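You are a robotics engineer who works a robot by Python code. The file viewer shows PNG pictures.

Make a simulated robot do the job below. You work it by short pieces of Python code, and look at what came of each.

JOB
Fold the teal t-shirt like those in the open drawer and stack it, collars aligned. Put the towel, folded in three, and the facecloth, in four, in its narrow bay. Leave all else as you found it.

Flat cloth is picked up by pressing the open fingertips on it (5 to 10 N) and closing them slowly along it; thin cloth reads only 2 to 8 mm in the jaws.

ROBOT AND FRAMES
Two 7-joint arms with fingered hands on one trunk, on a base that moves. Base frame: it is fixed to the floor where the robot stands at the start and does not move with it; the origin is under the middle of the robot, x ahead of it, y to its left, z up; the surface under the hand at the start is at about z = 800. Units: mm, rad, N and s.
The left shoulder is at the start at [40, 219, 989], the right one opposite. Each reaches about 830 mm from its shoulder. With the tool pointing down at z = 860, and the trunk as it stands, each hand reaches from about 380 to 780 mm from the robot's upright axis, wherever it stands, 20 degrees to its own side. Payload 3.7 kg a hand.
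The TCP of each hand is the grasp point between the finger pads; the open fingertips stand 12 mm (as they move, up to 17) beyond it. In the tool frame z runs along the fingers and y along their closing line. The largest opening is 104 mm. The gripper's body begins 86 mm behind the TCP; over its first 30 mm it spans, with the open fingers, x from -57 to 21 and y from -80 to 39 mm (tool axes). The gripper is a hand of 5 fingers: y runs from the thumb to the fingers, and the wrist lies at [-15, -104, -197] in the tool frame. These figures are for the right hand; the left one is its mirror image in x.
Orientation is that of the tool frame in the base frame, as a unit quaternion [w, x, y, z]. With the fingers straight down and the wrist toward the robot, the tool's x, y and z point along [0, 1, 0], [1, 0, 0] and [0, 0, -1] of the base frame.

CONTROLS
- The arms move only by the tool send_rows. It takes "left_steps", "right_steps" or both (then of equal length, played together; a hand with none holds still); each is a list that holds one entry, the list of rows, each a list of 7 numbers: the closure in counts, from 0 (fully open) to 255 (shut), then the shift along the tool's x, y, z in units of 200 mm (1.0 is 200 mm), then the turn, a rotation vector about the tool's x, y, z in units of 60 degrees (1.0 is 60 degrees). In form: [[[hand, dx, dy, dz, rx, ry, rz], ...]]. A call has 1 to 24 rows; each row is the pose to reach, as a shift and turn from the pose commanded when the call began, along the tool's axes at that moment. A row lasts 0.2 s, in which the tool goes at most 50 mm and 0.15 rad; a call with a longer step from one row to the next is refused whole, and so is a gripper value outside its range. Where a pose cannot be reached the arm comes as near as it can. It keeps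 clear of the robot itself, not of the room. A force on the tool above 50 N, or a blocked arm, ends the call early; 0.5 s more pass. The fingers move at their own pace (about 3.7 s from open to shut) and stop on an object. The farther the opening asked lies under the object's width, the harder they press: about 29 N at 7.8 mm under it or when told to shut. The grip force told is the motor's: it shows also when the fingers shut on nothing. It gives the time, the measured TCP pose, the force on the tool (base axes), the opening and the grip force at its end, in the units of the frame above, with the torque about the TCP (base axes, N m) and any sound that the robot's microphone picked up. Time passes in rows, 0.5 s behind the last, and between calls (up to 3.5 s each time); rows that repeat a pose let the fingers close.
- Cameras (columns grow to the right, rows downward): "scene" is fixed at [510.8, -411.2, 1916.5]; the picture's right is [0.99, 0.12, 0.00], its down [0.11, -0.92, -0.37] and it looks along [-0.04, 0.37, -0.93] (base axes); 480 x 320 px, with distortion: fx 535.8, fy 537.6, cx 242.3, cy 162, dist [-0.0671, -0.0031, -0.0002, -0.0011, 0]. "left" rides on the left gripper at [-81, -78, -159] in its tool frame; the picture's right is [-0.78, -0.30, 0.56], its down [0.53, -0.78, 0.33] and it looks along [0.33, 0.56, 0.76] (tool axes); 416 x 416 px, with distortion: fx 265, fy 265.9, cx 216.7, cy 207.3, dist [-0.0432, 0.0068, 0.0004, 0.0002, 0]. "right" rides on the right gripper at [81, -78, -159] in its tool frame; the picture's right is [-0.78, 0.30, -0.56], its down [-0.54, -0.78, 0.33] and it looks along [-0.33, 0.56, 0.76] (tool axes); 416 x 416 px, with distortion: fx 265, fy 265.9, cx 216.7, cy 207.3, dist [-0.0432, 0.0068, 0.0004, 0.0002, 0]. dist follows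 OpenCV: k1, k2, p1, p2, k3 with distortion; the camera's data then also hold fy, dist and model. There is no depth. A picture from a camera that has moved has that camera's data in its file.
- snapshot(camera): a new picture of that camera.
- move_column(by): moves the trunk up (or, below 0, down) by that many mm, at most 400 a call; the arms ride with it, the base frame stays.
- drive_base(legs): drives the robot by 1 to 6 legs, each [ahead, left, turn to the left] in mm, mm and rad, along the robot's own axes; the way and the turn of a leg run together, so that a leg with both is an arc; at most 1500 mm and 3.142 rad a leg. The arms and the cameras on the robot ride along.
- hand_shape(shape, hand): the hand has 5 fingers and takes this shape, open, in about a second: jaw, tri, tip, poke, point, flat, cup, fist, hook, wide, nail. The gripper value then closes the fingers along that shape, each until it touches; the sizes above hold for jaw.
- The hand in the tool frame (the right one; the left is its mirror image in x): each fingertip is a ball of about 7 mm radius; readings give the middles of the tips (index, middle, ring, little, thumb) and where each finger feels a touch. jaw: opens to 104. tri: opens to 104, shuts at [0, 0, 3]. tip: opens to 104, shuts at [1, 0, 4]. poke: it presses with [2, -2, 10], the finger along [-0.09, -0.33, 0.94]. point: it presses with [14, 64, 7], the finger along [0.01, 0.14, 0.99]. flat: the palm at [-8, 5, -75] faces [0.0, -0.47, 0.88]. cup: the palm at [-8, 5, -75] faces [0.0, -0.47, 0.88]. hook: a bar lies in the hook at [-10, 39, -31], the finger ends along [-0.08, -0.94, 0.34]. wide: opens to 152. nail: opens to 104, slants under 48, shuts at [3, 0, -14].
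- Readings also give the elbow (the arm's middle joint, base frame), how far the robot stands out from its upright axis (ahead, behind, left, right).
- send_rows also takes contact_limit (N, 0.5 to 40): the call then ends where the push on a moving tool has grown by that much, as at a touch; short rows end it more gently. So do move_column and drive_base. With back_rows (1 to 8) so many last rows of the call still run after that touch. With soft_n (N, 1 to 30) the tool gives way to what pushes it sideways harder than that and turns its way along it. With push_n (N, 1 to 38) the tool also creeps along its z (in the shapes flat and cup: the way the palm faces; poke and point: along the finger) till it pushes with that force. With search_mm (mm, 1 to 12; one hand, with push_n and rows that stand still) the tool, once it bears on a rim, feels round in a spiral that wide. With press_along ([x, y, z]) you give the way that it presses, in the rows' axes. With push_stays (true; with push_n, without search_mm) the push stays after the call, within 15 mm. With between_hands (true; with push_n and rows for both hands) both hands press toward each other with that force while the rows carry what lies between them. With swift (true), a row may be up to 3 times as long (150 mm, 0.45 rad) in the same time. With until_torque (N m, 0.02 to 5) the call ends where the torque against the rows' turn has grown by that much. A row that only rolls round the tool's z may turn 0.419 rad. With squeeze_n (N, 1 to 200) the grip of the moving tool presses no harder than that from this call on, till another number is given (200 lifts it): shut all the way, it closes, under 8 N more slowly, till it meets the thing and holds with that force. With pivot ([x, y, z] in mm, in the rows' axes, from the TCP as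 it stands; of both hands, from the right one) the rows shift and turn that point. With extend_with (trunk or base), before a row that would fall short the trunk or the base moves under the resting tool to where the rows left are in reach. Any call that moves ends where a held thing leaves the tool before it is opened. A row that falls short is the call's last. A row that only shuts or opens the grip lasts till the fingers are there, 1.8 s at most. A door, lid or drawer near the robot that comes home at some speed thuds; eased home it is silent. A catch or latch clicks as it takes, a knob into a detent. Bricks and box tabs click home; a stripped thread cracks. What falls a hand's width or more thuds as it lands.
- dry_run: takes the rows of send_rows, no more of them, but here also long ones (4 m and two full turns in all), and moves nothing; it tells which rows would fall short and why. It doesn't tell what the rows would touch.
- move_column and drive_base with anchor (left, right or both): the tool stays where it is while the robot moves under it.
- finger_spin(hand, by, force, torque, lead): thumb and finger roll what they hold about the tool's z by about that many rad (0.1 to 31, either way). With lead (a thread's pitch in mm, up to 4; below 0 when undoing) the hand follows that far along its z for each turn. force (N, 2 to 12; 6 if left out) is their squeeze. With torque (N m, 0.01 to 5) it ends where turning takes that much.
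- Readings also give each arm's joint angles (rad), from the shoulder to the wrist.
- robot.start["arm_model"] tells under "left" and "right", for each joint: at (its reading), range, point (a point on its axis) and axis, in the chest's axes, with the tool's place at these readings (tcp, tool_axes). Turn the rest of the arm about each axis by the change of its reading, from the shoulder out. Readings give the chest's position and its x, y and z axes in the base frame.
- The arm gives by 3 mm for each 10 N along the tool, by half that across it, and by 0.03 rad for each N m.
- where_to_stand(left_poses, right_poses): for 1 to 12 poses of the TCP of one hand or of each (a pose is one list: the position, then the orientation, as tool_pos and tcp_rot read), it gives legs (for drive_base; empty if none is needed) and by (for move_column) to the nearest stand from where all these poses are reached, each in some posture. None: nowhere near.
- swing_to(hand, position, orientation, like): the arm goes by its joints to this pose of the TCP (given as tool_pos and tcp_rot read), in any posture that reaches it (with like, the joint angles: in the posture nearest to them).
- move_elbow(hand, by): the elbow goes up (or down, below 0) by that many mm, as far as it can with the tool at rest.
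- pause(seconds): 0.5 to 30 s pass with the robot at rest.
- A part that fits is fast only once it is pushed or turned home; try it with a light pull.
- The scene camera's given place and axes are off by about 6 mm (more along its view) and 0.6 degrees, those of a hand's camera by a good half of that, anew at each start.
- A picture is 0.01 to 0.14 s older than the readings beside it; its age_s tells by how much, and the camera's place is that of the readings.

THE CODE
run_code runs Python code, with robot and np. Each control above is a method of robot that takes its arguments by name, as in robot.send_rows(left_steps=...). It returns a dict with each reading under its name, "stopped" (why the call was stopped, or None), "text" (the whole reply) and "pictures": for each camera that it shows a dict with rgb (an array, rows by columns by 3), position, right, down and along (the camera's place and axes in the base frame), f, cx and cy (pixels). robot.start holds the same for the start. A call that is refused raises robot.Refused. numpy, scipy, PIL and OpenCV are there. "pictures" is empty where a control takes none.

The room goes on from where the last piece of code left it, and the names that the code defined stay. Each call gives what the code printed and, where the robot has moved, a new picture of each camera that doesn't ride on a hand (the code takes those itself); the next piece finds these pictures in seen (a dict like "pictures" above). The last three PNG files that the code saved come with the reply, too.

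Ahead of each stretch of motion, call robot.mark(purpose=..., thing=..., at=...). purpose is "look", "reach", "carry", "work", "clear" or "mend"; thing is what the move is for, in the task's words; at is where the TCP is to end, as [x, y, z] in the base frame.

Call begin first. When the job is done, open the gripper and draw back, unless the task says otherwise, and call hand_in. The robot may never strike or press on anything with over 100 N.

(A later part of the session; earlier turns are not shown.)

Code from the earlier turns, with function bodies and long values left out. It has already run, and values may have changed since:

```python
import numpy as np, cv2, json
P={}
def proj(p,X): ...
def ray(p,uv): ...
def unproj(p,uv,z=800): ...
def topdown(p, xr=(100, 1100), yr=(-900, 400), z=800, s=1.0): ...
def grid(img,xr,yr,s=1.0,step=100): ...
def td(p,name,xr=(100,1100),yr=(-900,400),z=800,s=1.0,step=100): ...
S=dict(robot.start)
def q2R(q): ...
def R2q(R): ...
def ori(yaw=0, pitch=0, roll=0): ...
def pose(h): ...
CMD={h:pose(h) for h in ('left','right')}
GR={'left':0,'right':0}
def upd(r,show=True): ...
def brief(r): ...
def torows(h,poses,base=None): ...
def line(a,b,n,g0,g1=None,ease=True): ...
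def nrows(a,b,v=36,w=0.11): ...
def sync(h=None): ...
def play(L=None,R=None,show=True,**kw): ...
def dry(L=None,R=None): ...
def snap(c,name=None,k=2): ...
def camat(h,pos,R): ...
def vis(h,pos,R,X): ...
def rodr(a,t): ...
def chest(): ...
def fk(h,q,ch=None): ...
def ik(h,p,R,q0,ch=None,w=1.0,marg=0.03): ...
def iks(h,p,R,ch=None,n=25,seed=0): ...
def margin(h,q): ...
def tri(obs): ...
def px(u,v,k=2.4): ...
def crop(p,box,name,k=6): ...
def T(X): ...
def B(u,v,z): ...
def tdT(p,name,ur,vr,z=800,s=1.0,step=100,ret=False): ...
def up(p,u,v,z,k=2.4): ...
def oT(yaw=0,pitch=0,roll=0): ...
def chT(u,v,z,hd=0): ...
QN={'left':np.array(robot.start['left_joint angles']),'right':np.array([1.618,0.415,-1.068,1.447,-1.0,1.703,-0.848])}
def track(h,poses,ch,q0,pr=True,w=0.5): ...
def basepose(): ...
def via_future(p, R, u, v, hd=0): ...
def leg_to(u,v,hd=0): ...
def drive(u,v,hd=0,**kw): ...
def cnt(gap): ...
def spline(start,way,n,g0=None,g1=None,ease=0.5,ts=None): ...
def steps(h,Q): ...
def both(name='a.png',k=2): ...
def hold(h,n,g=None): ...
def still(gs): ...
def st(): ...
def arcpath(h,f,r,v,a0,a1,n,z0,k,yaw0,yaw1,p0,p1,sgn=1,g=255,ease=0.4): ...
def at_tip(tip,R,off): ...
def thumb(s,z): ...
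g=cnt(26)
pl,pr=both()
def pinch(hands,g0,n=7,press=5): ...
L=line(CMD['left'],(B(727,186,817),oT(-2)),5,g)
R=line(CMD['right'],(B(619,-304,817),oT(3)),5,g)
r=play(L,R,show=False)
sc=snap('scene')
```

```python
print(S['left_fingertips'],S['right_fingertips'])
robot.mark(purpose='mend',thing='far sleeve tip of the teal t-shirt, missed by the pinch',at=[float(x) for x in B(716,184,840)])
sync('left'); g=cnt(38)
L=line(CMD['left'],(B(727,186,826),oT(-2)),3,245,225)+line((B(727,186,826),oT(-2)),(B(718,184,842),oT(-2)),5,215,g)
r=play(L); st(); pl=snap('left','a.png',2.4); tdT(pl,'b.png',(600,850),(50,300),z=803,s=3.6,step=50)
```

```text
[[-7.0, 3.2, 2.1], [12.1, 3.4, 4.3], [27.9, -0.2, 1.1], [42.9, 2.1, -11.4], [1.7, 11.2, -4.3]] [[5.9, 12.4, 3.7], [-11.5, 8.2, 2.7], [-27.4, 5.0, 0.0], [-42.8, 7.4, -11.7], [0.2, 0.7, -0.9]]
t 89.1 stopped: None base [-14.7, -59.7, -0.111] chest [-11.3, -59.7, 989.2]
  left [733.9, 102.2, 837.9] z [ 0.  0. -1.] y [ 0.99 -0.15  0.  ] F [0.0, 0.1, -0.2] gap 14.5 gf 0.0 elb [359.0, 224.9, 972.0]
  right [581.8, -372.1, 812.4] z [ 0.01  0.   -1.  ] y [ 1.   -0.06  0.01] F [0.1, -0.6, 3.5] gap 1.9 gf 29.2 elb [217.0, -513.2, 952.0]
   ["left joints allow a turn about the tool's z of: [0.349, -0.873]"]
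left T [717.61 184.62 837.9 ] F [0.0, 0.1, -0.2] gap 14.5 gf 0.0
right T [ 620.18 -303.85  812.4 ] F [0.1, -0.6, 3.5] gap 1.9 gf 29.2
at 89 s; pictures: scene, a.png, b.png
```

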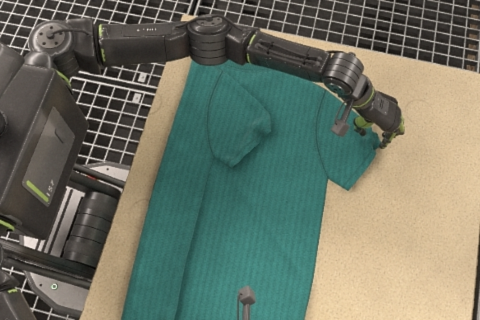

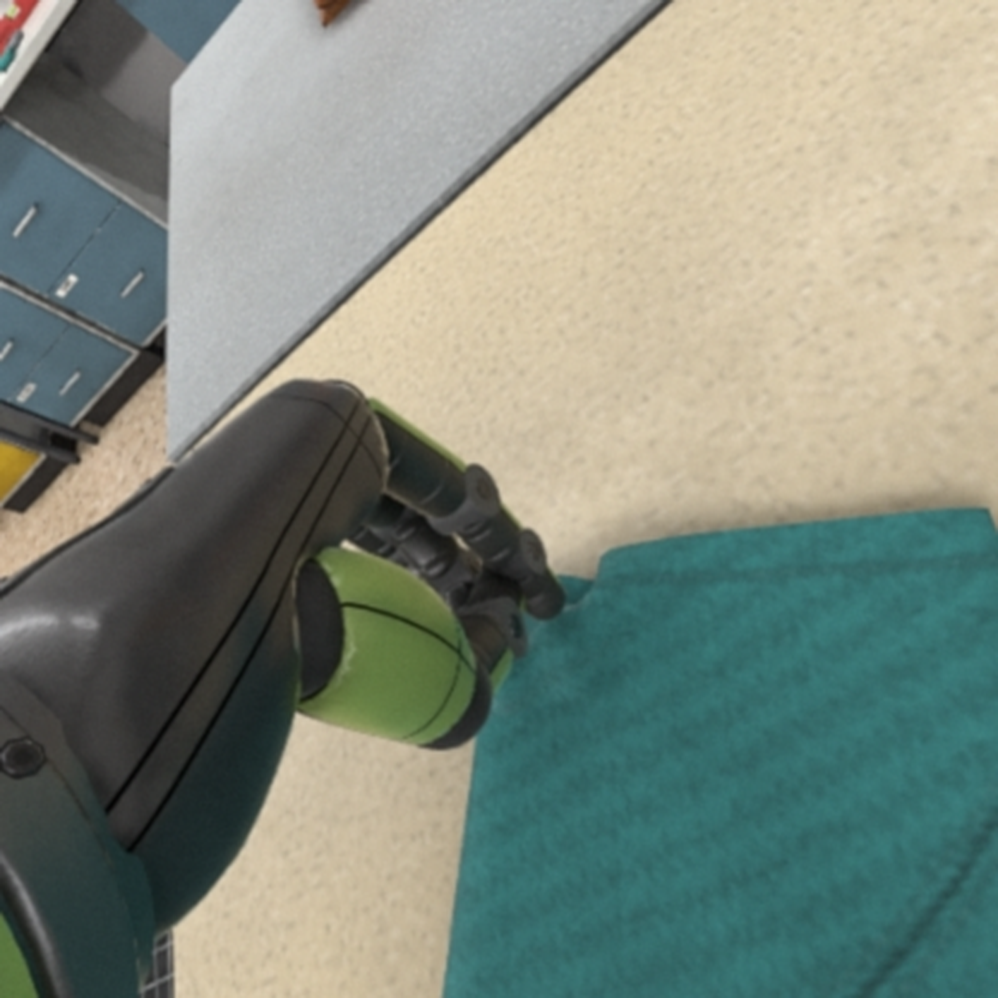

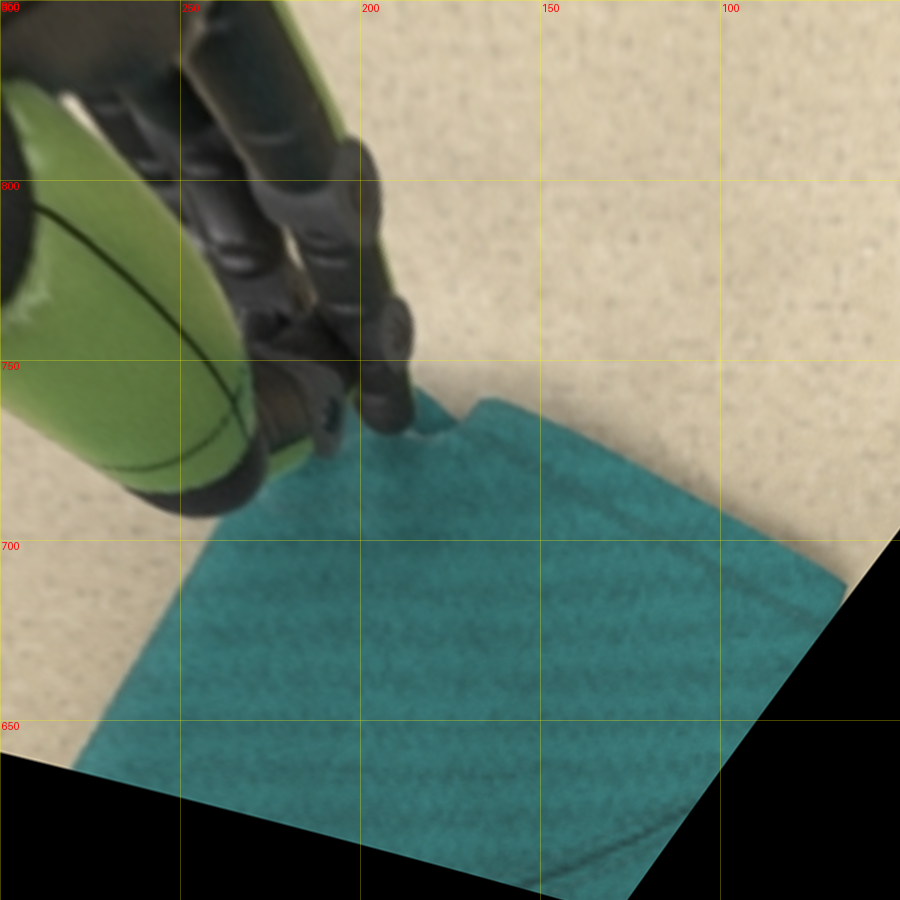

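```python
print(S['left_fingertips'])
r=upd(robot.send_rows(left_steps=still([cnt(60)]*5))); GR['left']=cnt(60); print(S['left_fingertips'])
pl=snap('left','a.png',2.4); tdT(pl,'b.png',(600,850),(50,300),z=803,s=3.6,step=50)
```

```text
[[-6.8, 0.4, 0.0], [10.0, -1.6, -8.6], [27.0, 28.2, 0.4], [41.9, 28.4, -12.3], [0.1, 7.5, -8.0]]
t 91.2 stopped: None base [-14.7, -59.7, -0.111] chest [-11.3, -59.7, 989.2]
  left [733.9, 101.7, 837.8] z [-0. -0. -1.] y [ 0.99 -0.15  0.  ] F [-0.1, -0.2, -0.1] gap 60.1 gf 0.1 elb [360.0, 224.9, 972.1]
  right [581.8, -372.1, 812.4] z [ 0.01  0.   -1.  ] y [ 1.   -0.06  0.01] F [0.3, -0.5, 3.4] gap 1.9 gf 28.9 elb [217.0, -513.2, 952.0]
   ["left joints allow a turn about the tool's z of: [0.349, -0.873]", 'left_mean force: [-0.06, -0.06, -0.21]', 'right_mean force: [0.19, -0.48, 3.47]']
[[-6.0, 37.0, 4.0], [11.2, 36.5, 4.5], [27.8, 37.0, -0.4], [42.9, 39.7, -11.9], [-0.4, -38.0, 2.8]]
at 91 s; pictures: scene, a.png, b.png
```

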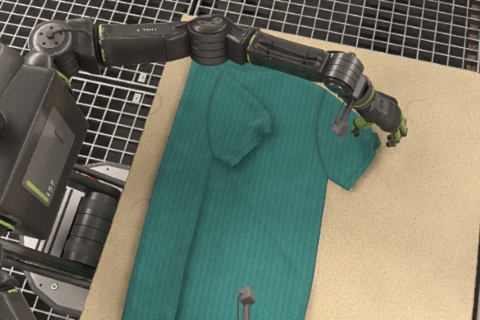

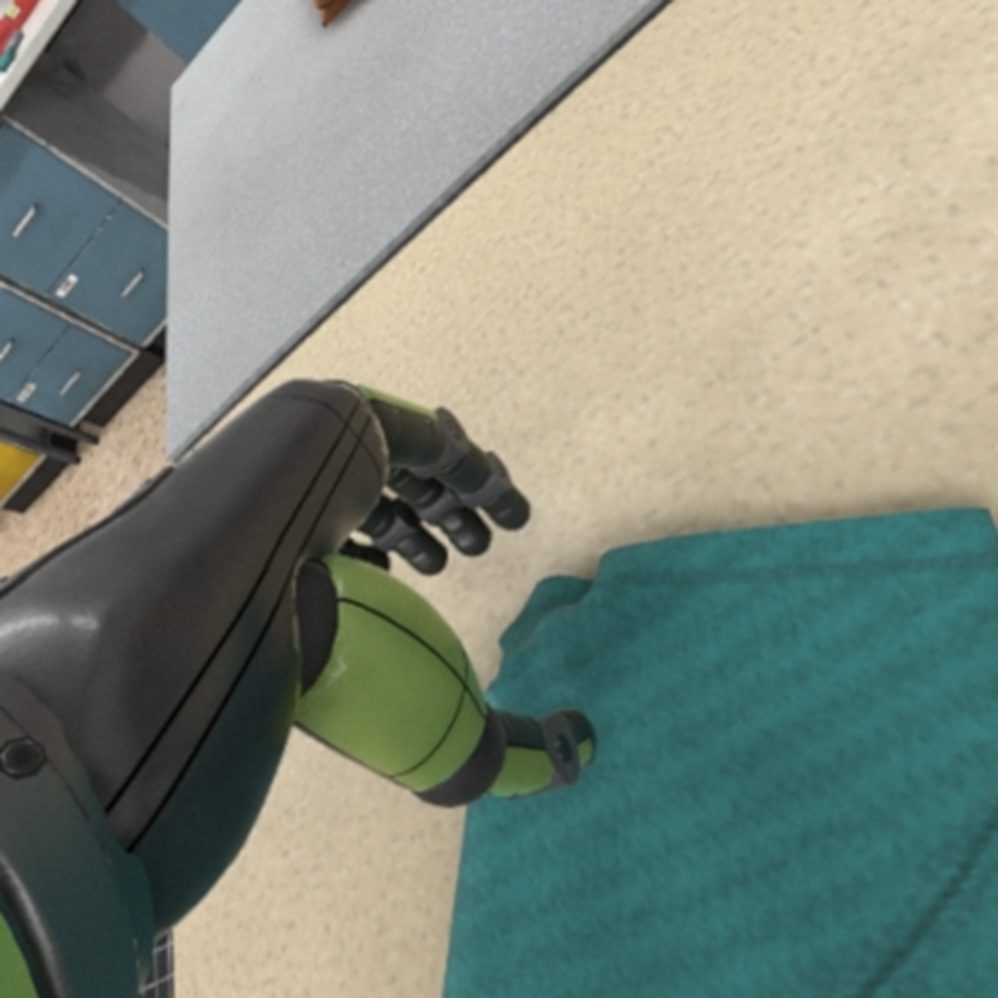

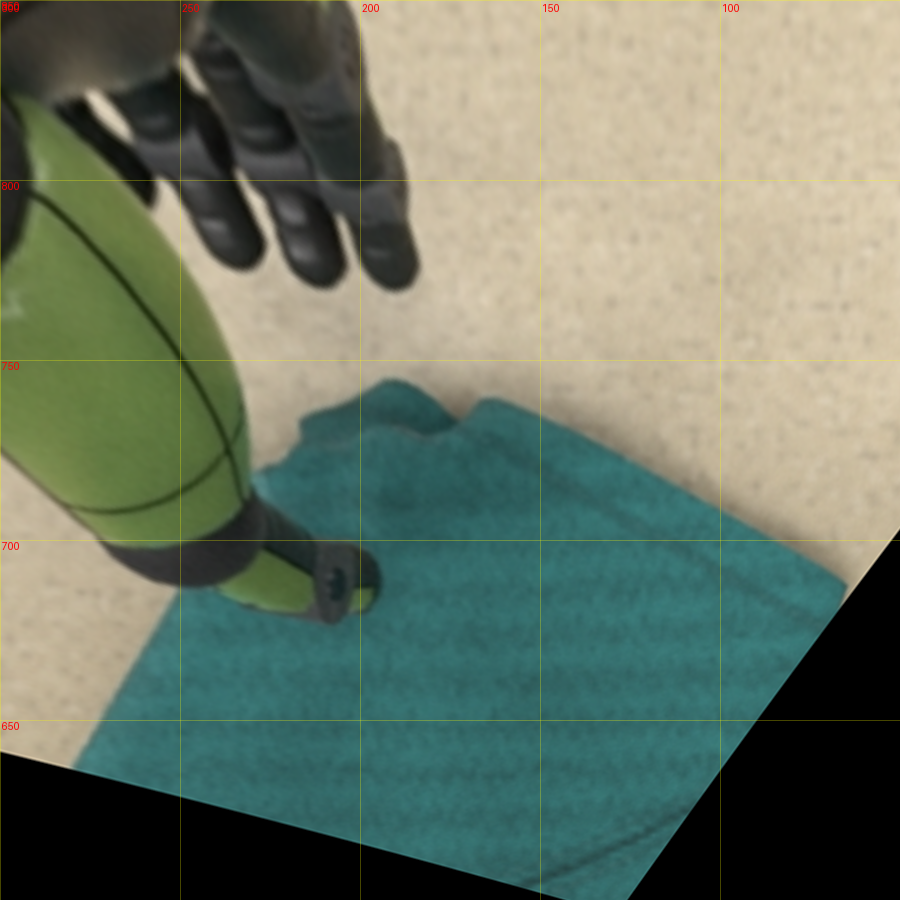

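```python
def pinch(hands,g0,n=7,press=5,sq=14):
    gs=[g0]*press+list(np.linspace(g0,255,max(3,int(np.ceil((255-g0)/13)))+1)[1:])+[255]*3
    a={h+'_steps':still(gs) for h in hands}
    r=upd(robot.send_rows(**a,push_n=n,squeeze_n=sq),False)
    for h in hands:
        sync(h); GR[h]=255; p,R=CMD[h]; CMD[h]=(p+R.apply([0,0,0.5*S[h+'_wrist_force'][2]]),R)
    print('stopped',r['stopped']); st()
    for h in hands: print(S[h+'_fingertips'])
    return r
g=cnt(38); sync('left')
L=line(CMD['left'],(B(711,184,819),oT(-2)),5,cnt(55),g)
r=play(L,show=False)
if not r['stopped']: pinch(['left'],g,press=5)
both(); sc=snap('scene'); tdT(sc,'b.png',(150,900),(-350,450),s=1.3,step=50)
```

```text
stopped None
left T [711.57 182.93 811.4 ] F [-0.5, -0.8, 7.7] gap 9.2 gf 13.3
right T [ 619.9  -303.98  812.4 ] F [0.5, 0.0, 3.5] gap 1.9 gf 28.9
[[-5.3, 10.3, 2.5], [10.9, 9.8, 2.1], [27.9, 8.1, -0.3], [41.6, 9.8, -11.3], [-0.9, -4.9, -0.7]]
at 97 s; pictures: scene, a.png, b.png
```

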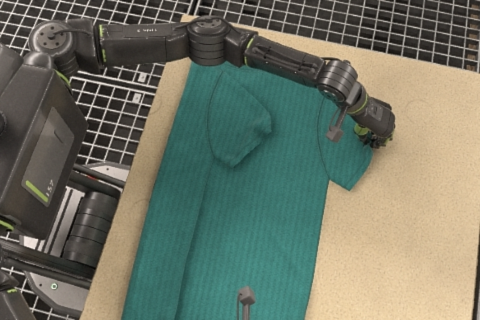

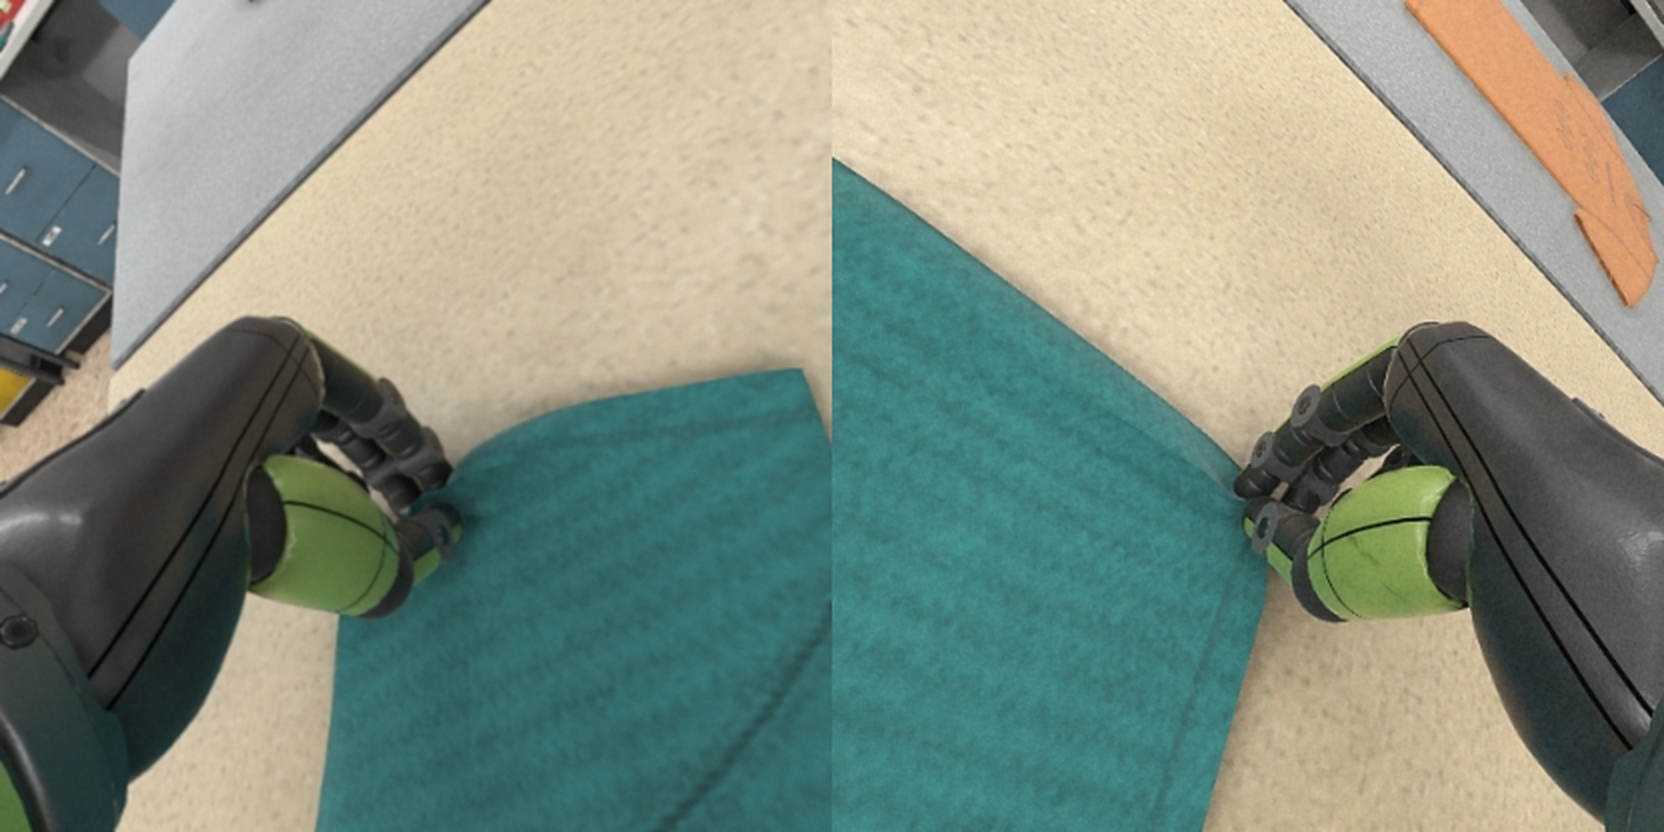

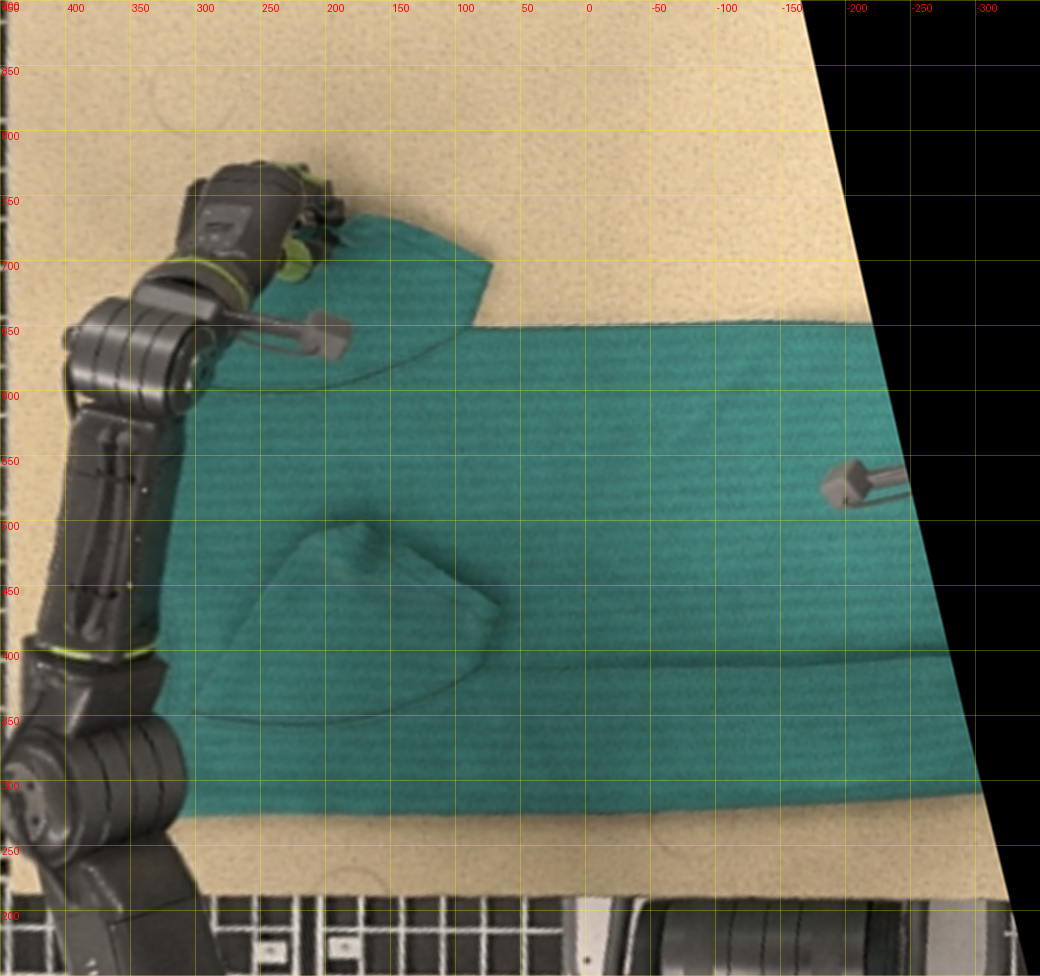

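```python
robot.mark(purpose='work',thing='teal t-shirt: fold the far side and sleeve in',at=[float(x) for x in B(350,184,836)])
L=arcpath('left',530,182,184,0,90,14,812,0.84,-2,0,0,15,sgn=-1); R=arcpath('right',546,74,-305,0,90,14,812,0.87,3,2,0,15,sgn=-1)
print(steps('left',L),steps('right',R))
r=play(L,R); st()
both(); sc=snap('scene'); tdT(sc,'b.png',(150,900),(-350,450),s=1.3,step=50)
```

```text
(np.float64(23.3), 0.023) (np.float64(9.6), 0.023)
t 100.3 stopped: None base [-14.7, -59.7, -0.111] chest [-12.6, -59.6, 987.9]
  left [547.1, 123.8, 964.3] z [ 0.25 -0.03 -0.97] y [ 0.96 -0.11  0.25] F [0.0, 0.1, 0.0] gap 7.6 gf 14.3 elb [279.0, 373.9, 974.1]
  right [508.7, -363.6, 877.2] z [ 0.25 -0.02 -0.97] y [ 0.96 -0.08  0.25] F [0.5, -0.3, -0.4] gap 1.9 gf 29.0 elb [150.0, -561.0, 963.1]
   ["left joints allow a turn about the tool's z of: [3.316, -2.618]", "right joints allow a turn about the tool's z of: [2.269, -3.491]"]
left T [529.57 184.94 964.3 ] F [0.0, 0.1, 0.0] gap 7.6 gf 14.3
right T [ 546.59 -303.68  877.2 ] F [0.5, -0.3, -0.4] gap 1.9 gf 29.0
at 101 s; pictures: scene, a.png, b.png
```

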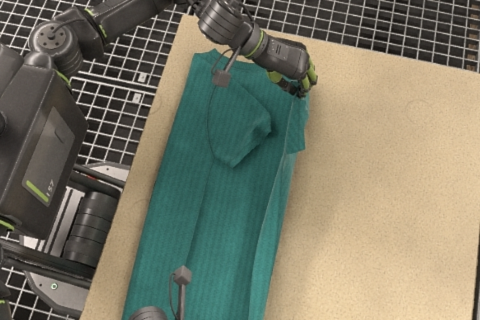

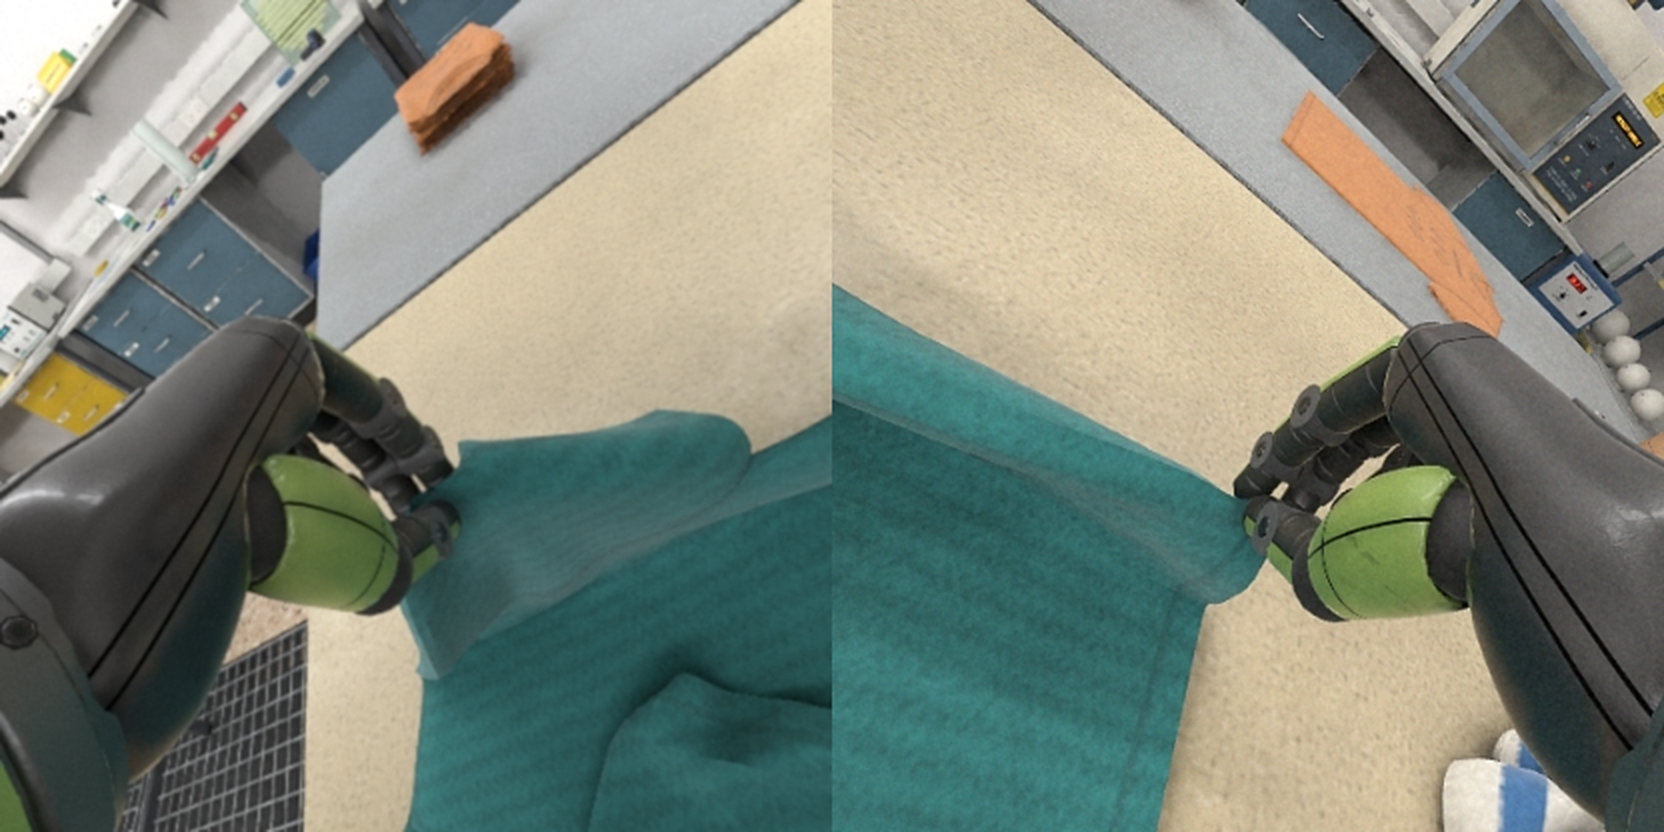

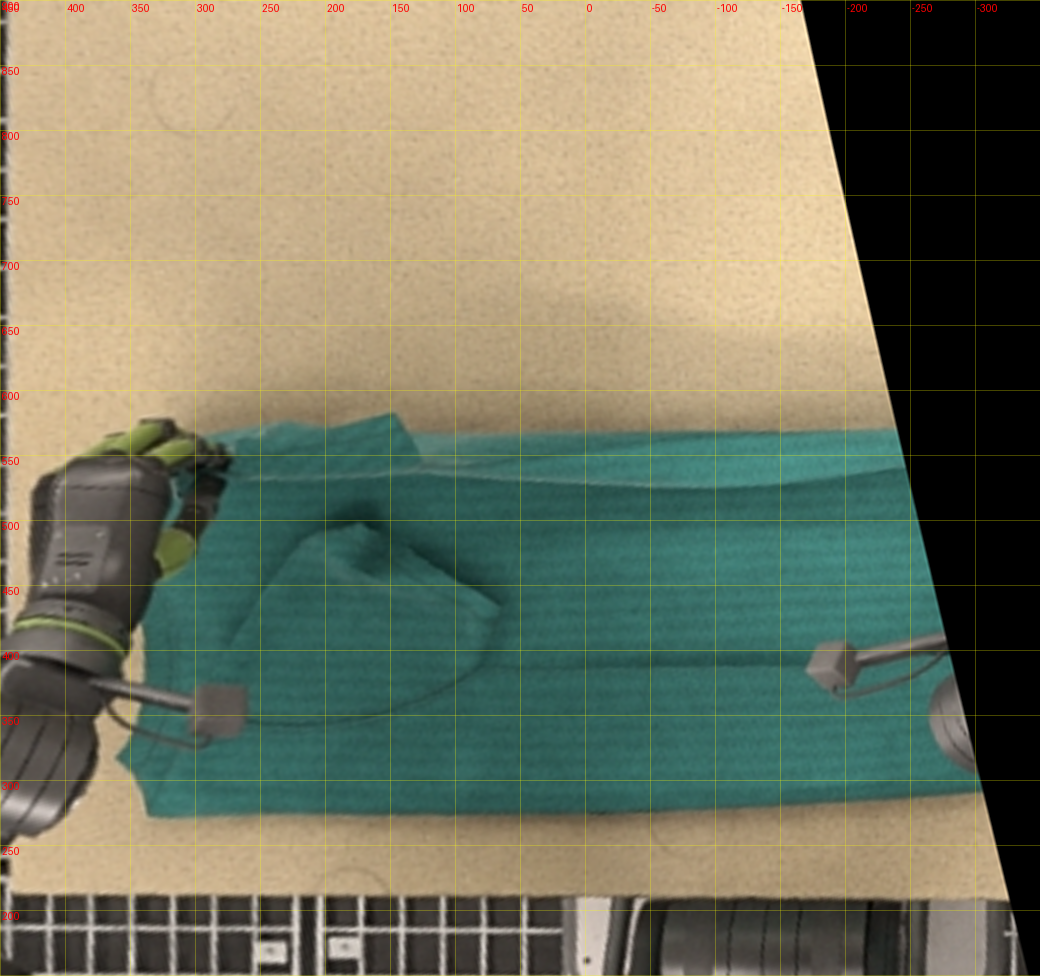

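```python
r=drive(-165,-65,anchor='both')
L=arcpath('left',530,178,185,90,170,13,812,0.86,0,2,15,34,sgn=-1); R=arcpath('right',546,76,-304,90,158,13,812,0.86,2,0,15,34,sgn=-1)
print(steps('left',L),steps('right',R))
if not r['stopped']: r=play(L,R); st()
both(); sc=snap('scene'); tdT(sc,'b.png',(150,700),(-350,450),s=1.4,step=50); tdT(P['right'],'c.png',(250,750),(-500,0),z=805,s=1.8,step=50)
```

```text
leg [-157.16   -3.83   -0.  ]
t 104.8 stopped: None base [-172.1, -44.7, -0.117] chest [-168.3, -45.3, 991.0]
  left [547.5, 121.4, 964.0] z [ 0.25 -0.03 -0.97] y [ 0.96 -0.11  0.26] F [0.1, 0.1, -0.2] gap 7.6 gf 14.2 elb [183.0, 300.0, 992.0]
  right [507.6, -366.2, 876.2] z [ 0.25 -0.02 -0.97] y [ 0.96 -0.08  0.26] F [0.2, -0.2, 0.4] gap 1.9 gf 29.2 elb [87.1, -470.1, 970.0]
base T [-165.93  -63.89    0.  ] -0.20360620303063176
(np.float64(22.2), 0.031) (np.float64(8.2), 0.031)
t 108.1 stopped: None base [-172.0, -44.7, -0.117] chest [-169.8, -45.4, 991.5]
  left [372.9, 143.9, 838.6] z [ 0.56 -0.04 -0.83] y [ 0.83 -0.06  0.56] F [0.1, -0.1, 0.2] gap 7.5 gf 13.9 elb [47.0, 435.0, 911.9]
  right [438.2, -356.0, 836.6] z [ 0.55 -0.06 -0.83] y [ 0.82 -0.1   0.56] F [0.3, -0.6, 0.1] gap 1.9 gf 28.5 elb [9.0, -527.0, 912.9]
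   ["left joints allow a turn about the tool's z of: [4.363, -0.873]", "right joints allow a turn about the tool's z of: [2.269, -0.698]"]
left T [354.21 185.19 838.6 ] F [0.1, -0.1, 0.2] gap 7.5 gf 13.9
right T [ 475.68 -304.11  836.6 ] F [0.3, -0.6, 0.1] gap 1.9 gf 28.5
at 109 s; pictures: scene, a.png, b.png, c.png
```

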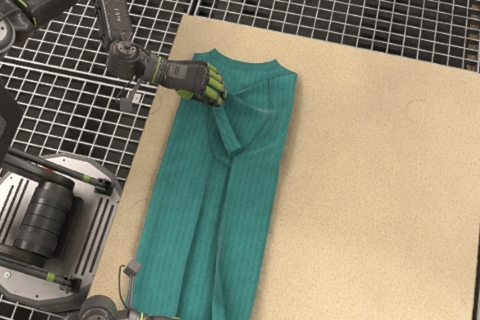

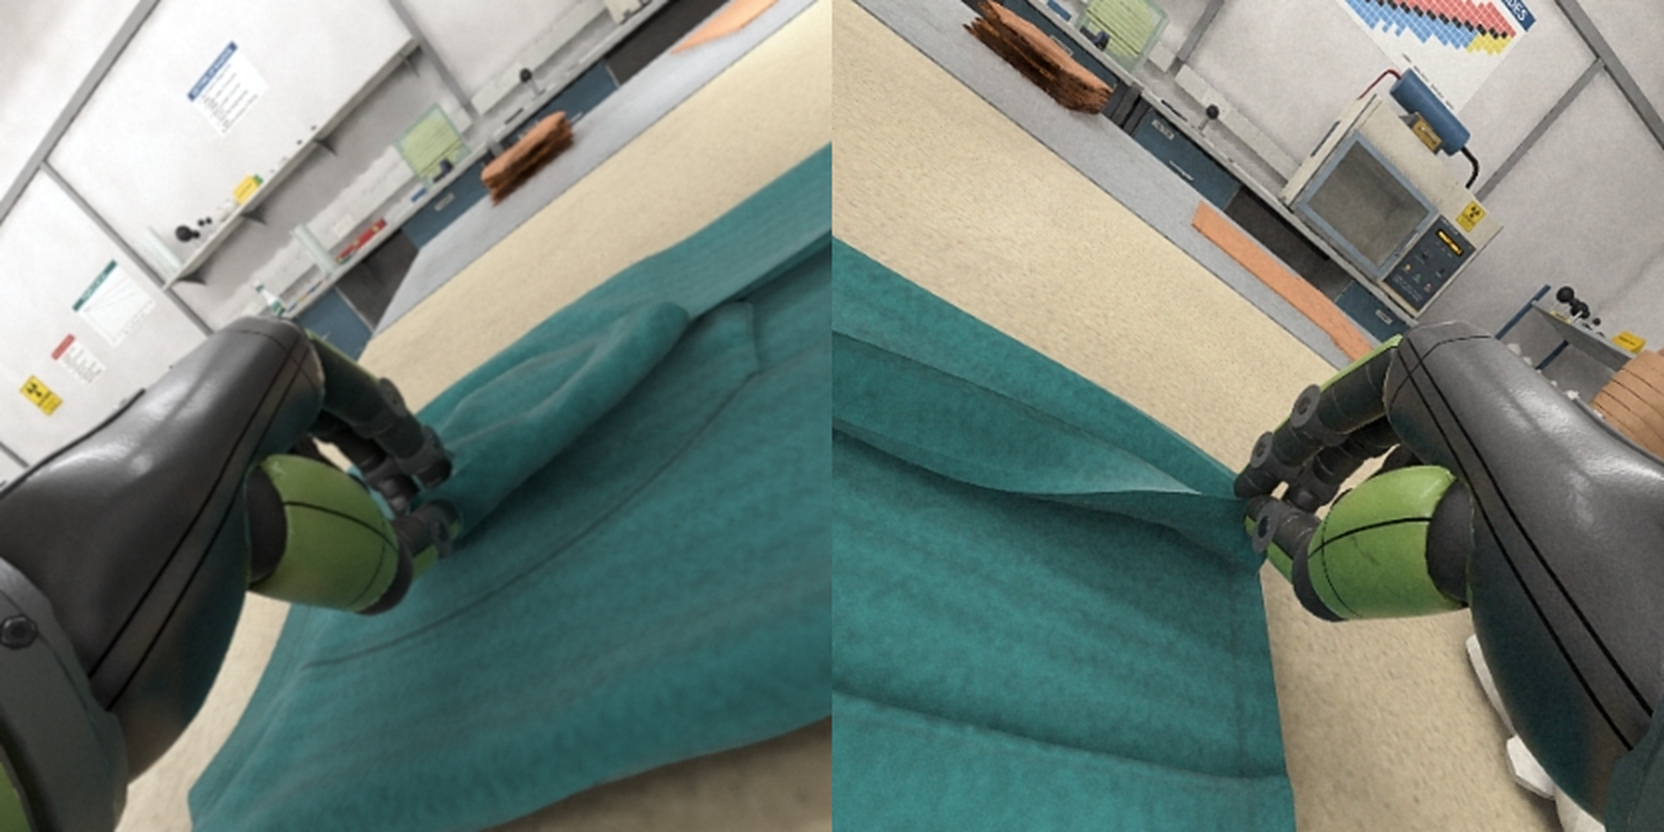

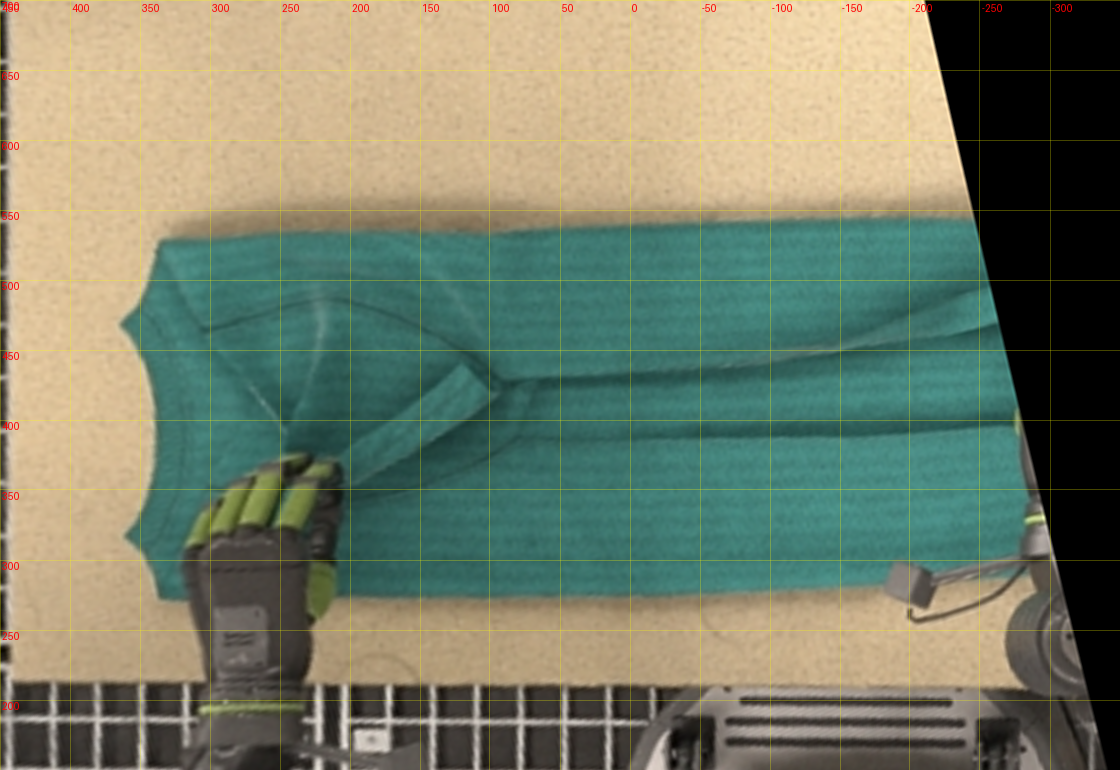

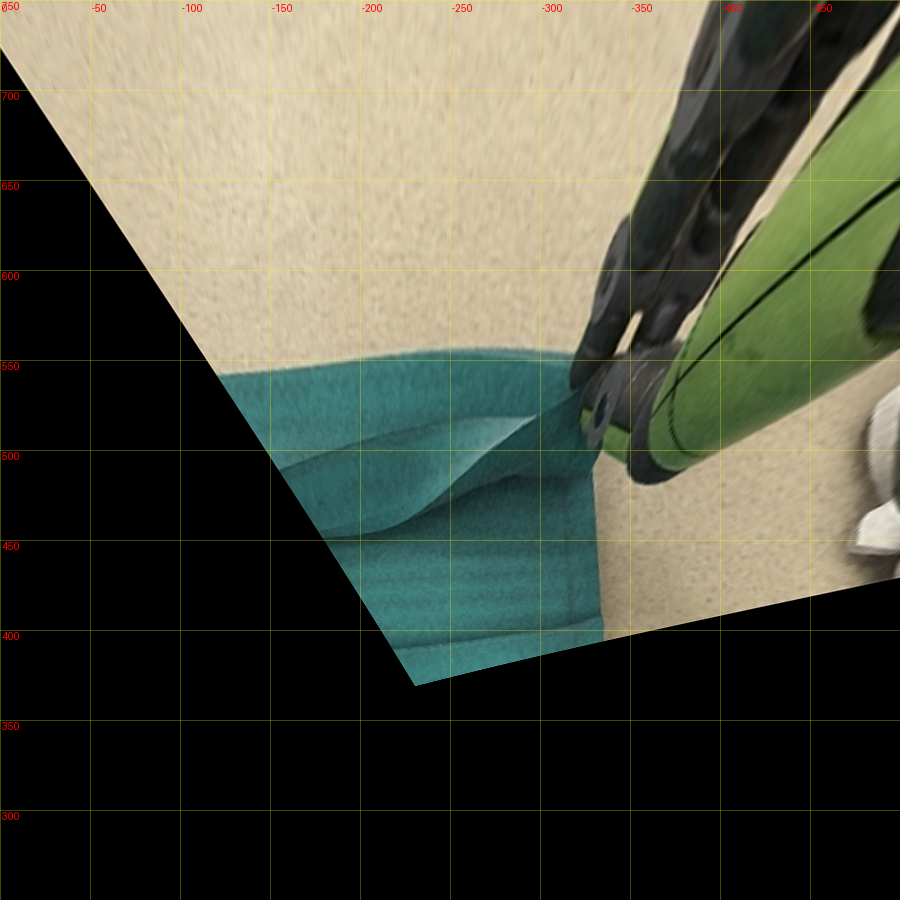

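```python
robot.mark(purpose='clear',thing='far side of the teal t-shirt',at=[float(x) for x in B(352,185,838)])
g=cnt(32)
L=line(CMD['left'],(B(351,185,838),oT(2,28)),6,235,g); R=line(CMD['right'],(B(473,-304,833),oT(0,28)),6,240,g)
r=play(L,R); st(); print(S['left_fingertips'],S['right_fingertips'])
both(); sc=snap('scene'); tdT(sc,'b.png',(150,700),(-350,450),s=1.4,step=50)
```

```text
t 110.4 stopped: None base [-172.0, -44.7, -0.117] chest [-169.6, -45.3, 991.5]
  left [370.3, 143.9, 838.0] z [ 0.47 -0.04 -0.88] y [ 0.88 -0.07  0.47] F [0.1, 0.0, 0.1] gap 32.4 gf 0.0 elb [55.1, 432.0, 916.9]
  right [435.5, -355.1, 833.2] z [ 0.47 -0.06 -0.88] y [ 0.88 -0.1   0.47] F [0.1, -0.5, 0.0] gap 31.0 gf 0.1 elb [17.0, -525.2, 921.9]
   ["left joints allow a turn about the tool's z of: [4.189, -0.873]", "right joints allow a turn about the tool's z of: [2.443, -0.698]"]
left T [351.63 184.89 838.  ] F [0.1, 0.0, 0.1] gap 32.4 gf 0.0
right T [ 472.9  -303.52  833.2 ] F [0.1, -0.5, 0.0] gap 31.0 gf 0.1
[[-6.0, 23.3, 4.0], [11.1, 22.4, 3.8], [27.6, 23.5, -0.1], [43.6, 25.2, -11.7], [0.3, -23.4, 3.3]] [[5.6, 23.7, 3.9], [-10.4, 22.5, 3.4], [-28.0, 23.3, -0.3], [-43.5, 25.8, -12.2], [-0.1, -23.6, 2.9]]
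at 110 s; pictures: scene, a.png, b.png
```

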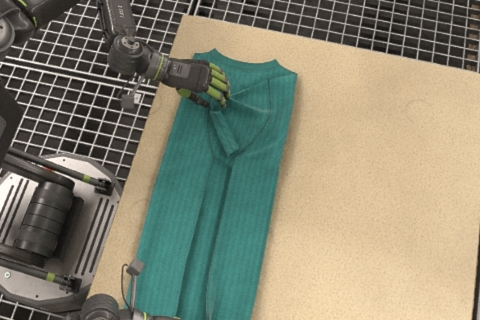

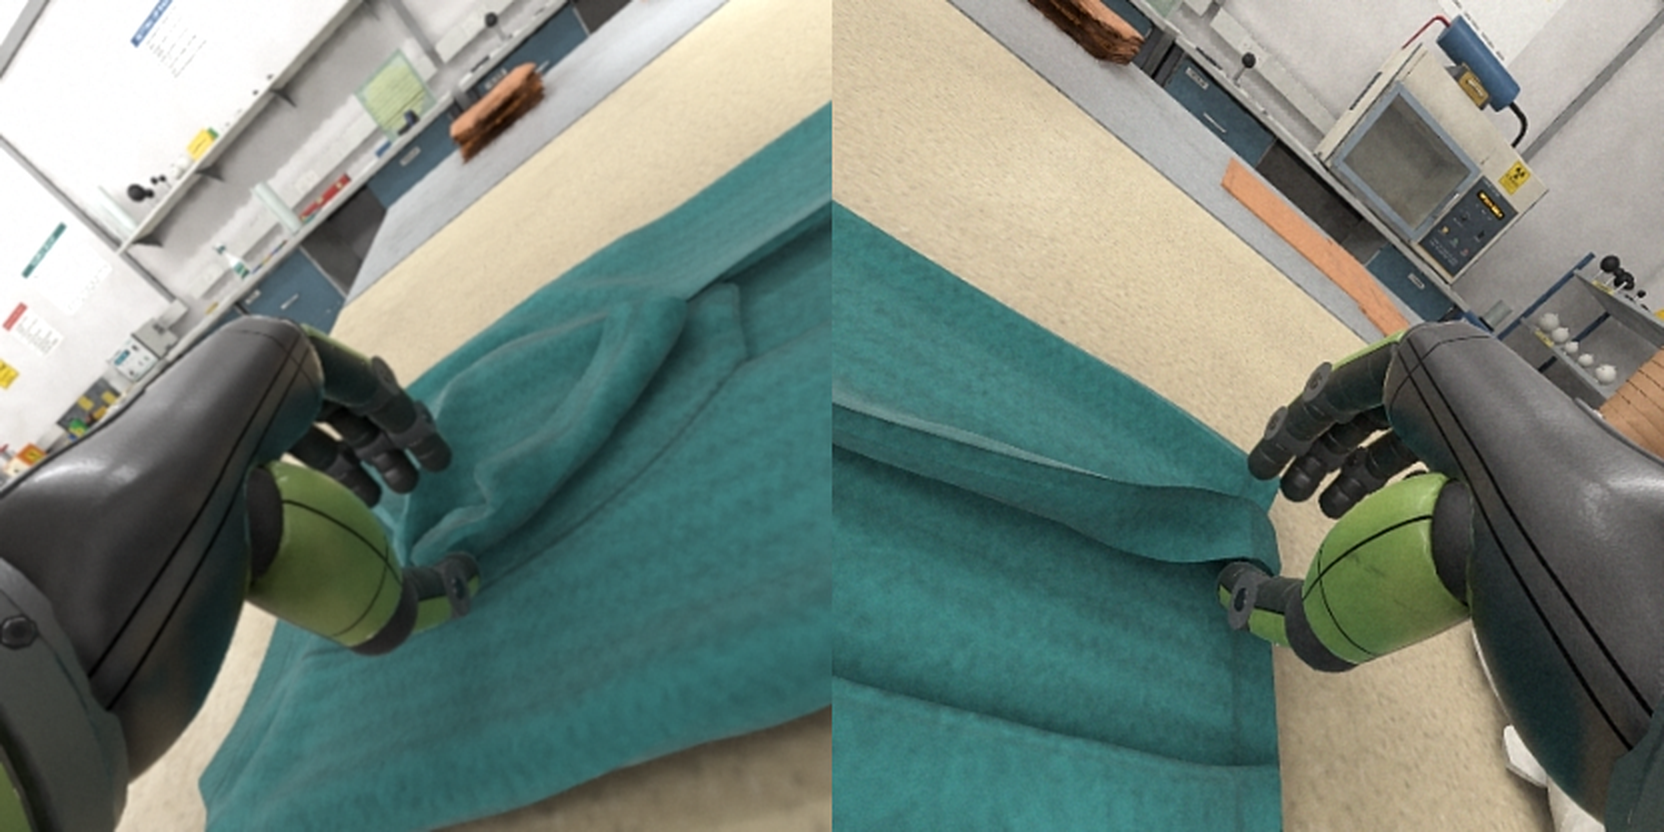

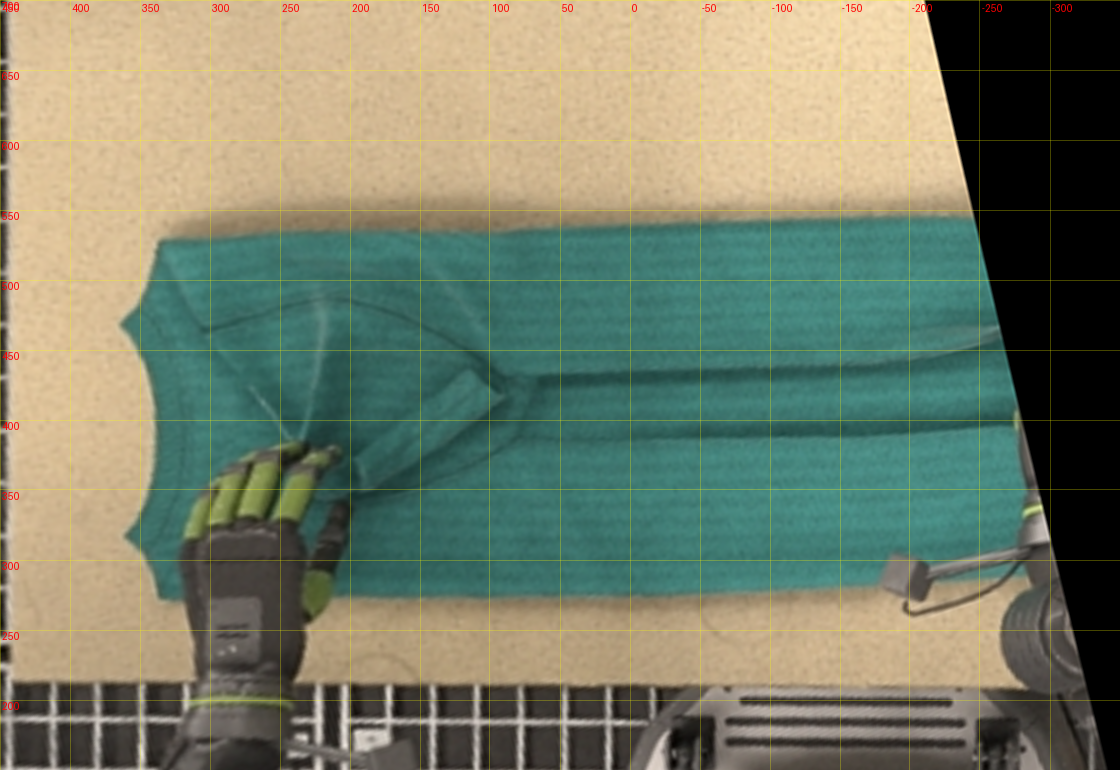

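```python
def best(h,p,R,ch,q0=None):
    q,e=ik(h,p,R,QN['left'].copy() if q0 is None else q0,ch,w=0.5,marg=0.08); return q,e
keys={'start':(295,814,0),'apex':(10,1085,-10),'end':(-270,838,-30),'pick':(-290,818,0),'high':(-100,1190,0)}
for hd in (-40,-55,-70):
  for bu in (-60,):
    for zc in (1130,):
      print('heading',hd,'bu',bu,'z',zc)
      for nm,(v,z,pt) in keys.items():
        s=''
        for dv in range(150,701,50):
            ch=chT(bu,v+dv,zc,hd)
            qr,er=best('right',B(302,v,z),oT(-78,pt),ch); ql,el=best('left',B(497,v,z),oT(-102,pt),ch)
            s+=f' {dv}:'+('ok' if max(er,el)<2 else ('L' if el>=2 else '')+('R' if er>=2 else ''))
        print('  ',nm,s)
```

```text
heading -40 bu -60 z 1130
   start  150:ok 200:ok 250:ok 300:ok 350:ok 400:L 450:L 500:L 550:L 600:L 650:L 700:L
   apex  150:ok 200:ok 250:ok 300:ok 350:L 400:L 450:L 500:L 550:L 600:L 650:LR 700:LR
   end  150:ok 200:ok 250:ok 300:ok 350:L 400:L 450:L 500:L 550:L 600:LR 650:LR 700:LR
   pick  150:ok 200:ok 250:ok 300:ok 350:ok 400:L 450:L 500:L 550:L 600:L 650:L 700:L
   high  150:ok 200:ok 250:ok 300:ok 350:L 400:L 450:L 500:L 550:L 600:L 650:LR 700:LR
heading -55 bu -60 z 1130
   start  150:R 200:R 250:ok 300:ok 350:ok 400:ok 450:ok 500:L 550:L 600:L 650:LR 700:LR
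   apex  150:R 200:ok 250:ok 300:ok 350:ok 400:ok 450:L 500:L 550:L 600:LR 650:LR 700:LR
   end  150:ok 200:ok 250:ok 300:ok 350:ok 400:L 450:L 500:LR 550:LR 600:LR 650:LR 700:LR
   pick  150:R 200:R 250:ok 300:ok 350:ok 400:ok 450:ok 500:L 550:L 600:L 650:LR 700:LR
   high  150:R 200:R 250:ok 300:ok 350:ok 400:ok 450:L 500:L 550:LR 600:LR 650:LR 700:LR
heading -70 bu -60 z 1130
   start  150:R 200:R 250:R 300:R 350:R 400:R 450:R 500:R 550:LR 600:LR 650:LR 700:LR
   apex  150:R 200:R 250:R 300:R 350:R 400:R 450:R 500:LR 550:LR 600:LR 650:LR 700:LR
   end  150:R 200:R 250:R 300:R 350:R 400:R 450:R 500:LR 550:LR 600:LR 650:LR 700:LR
   pick  150:R 200:R 250:R 300:R 350:R 400:R 450:R 500:R 550:LR 600:LR 650:LR 700:LR
   high  150:R 200:R 250:R 300:R 350:R 400:R 450:R 500:LR 550:LR 600:LR 650:LR 700:LR
at 110 s; pictures: none, as the robot has not moved
```

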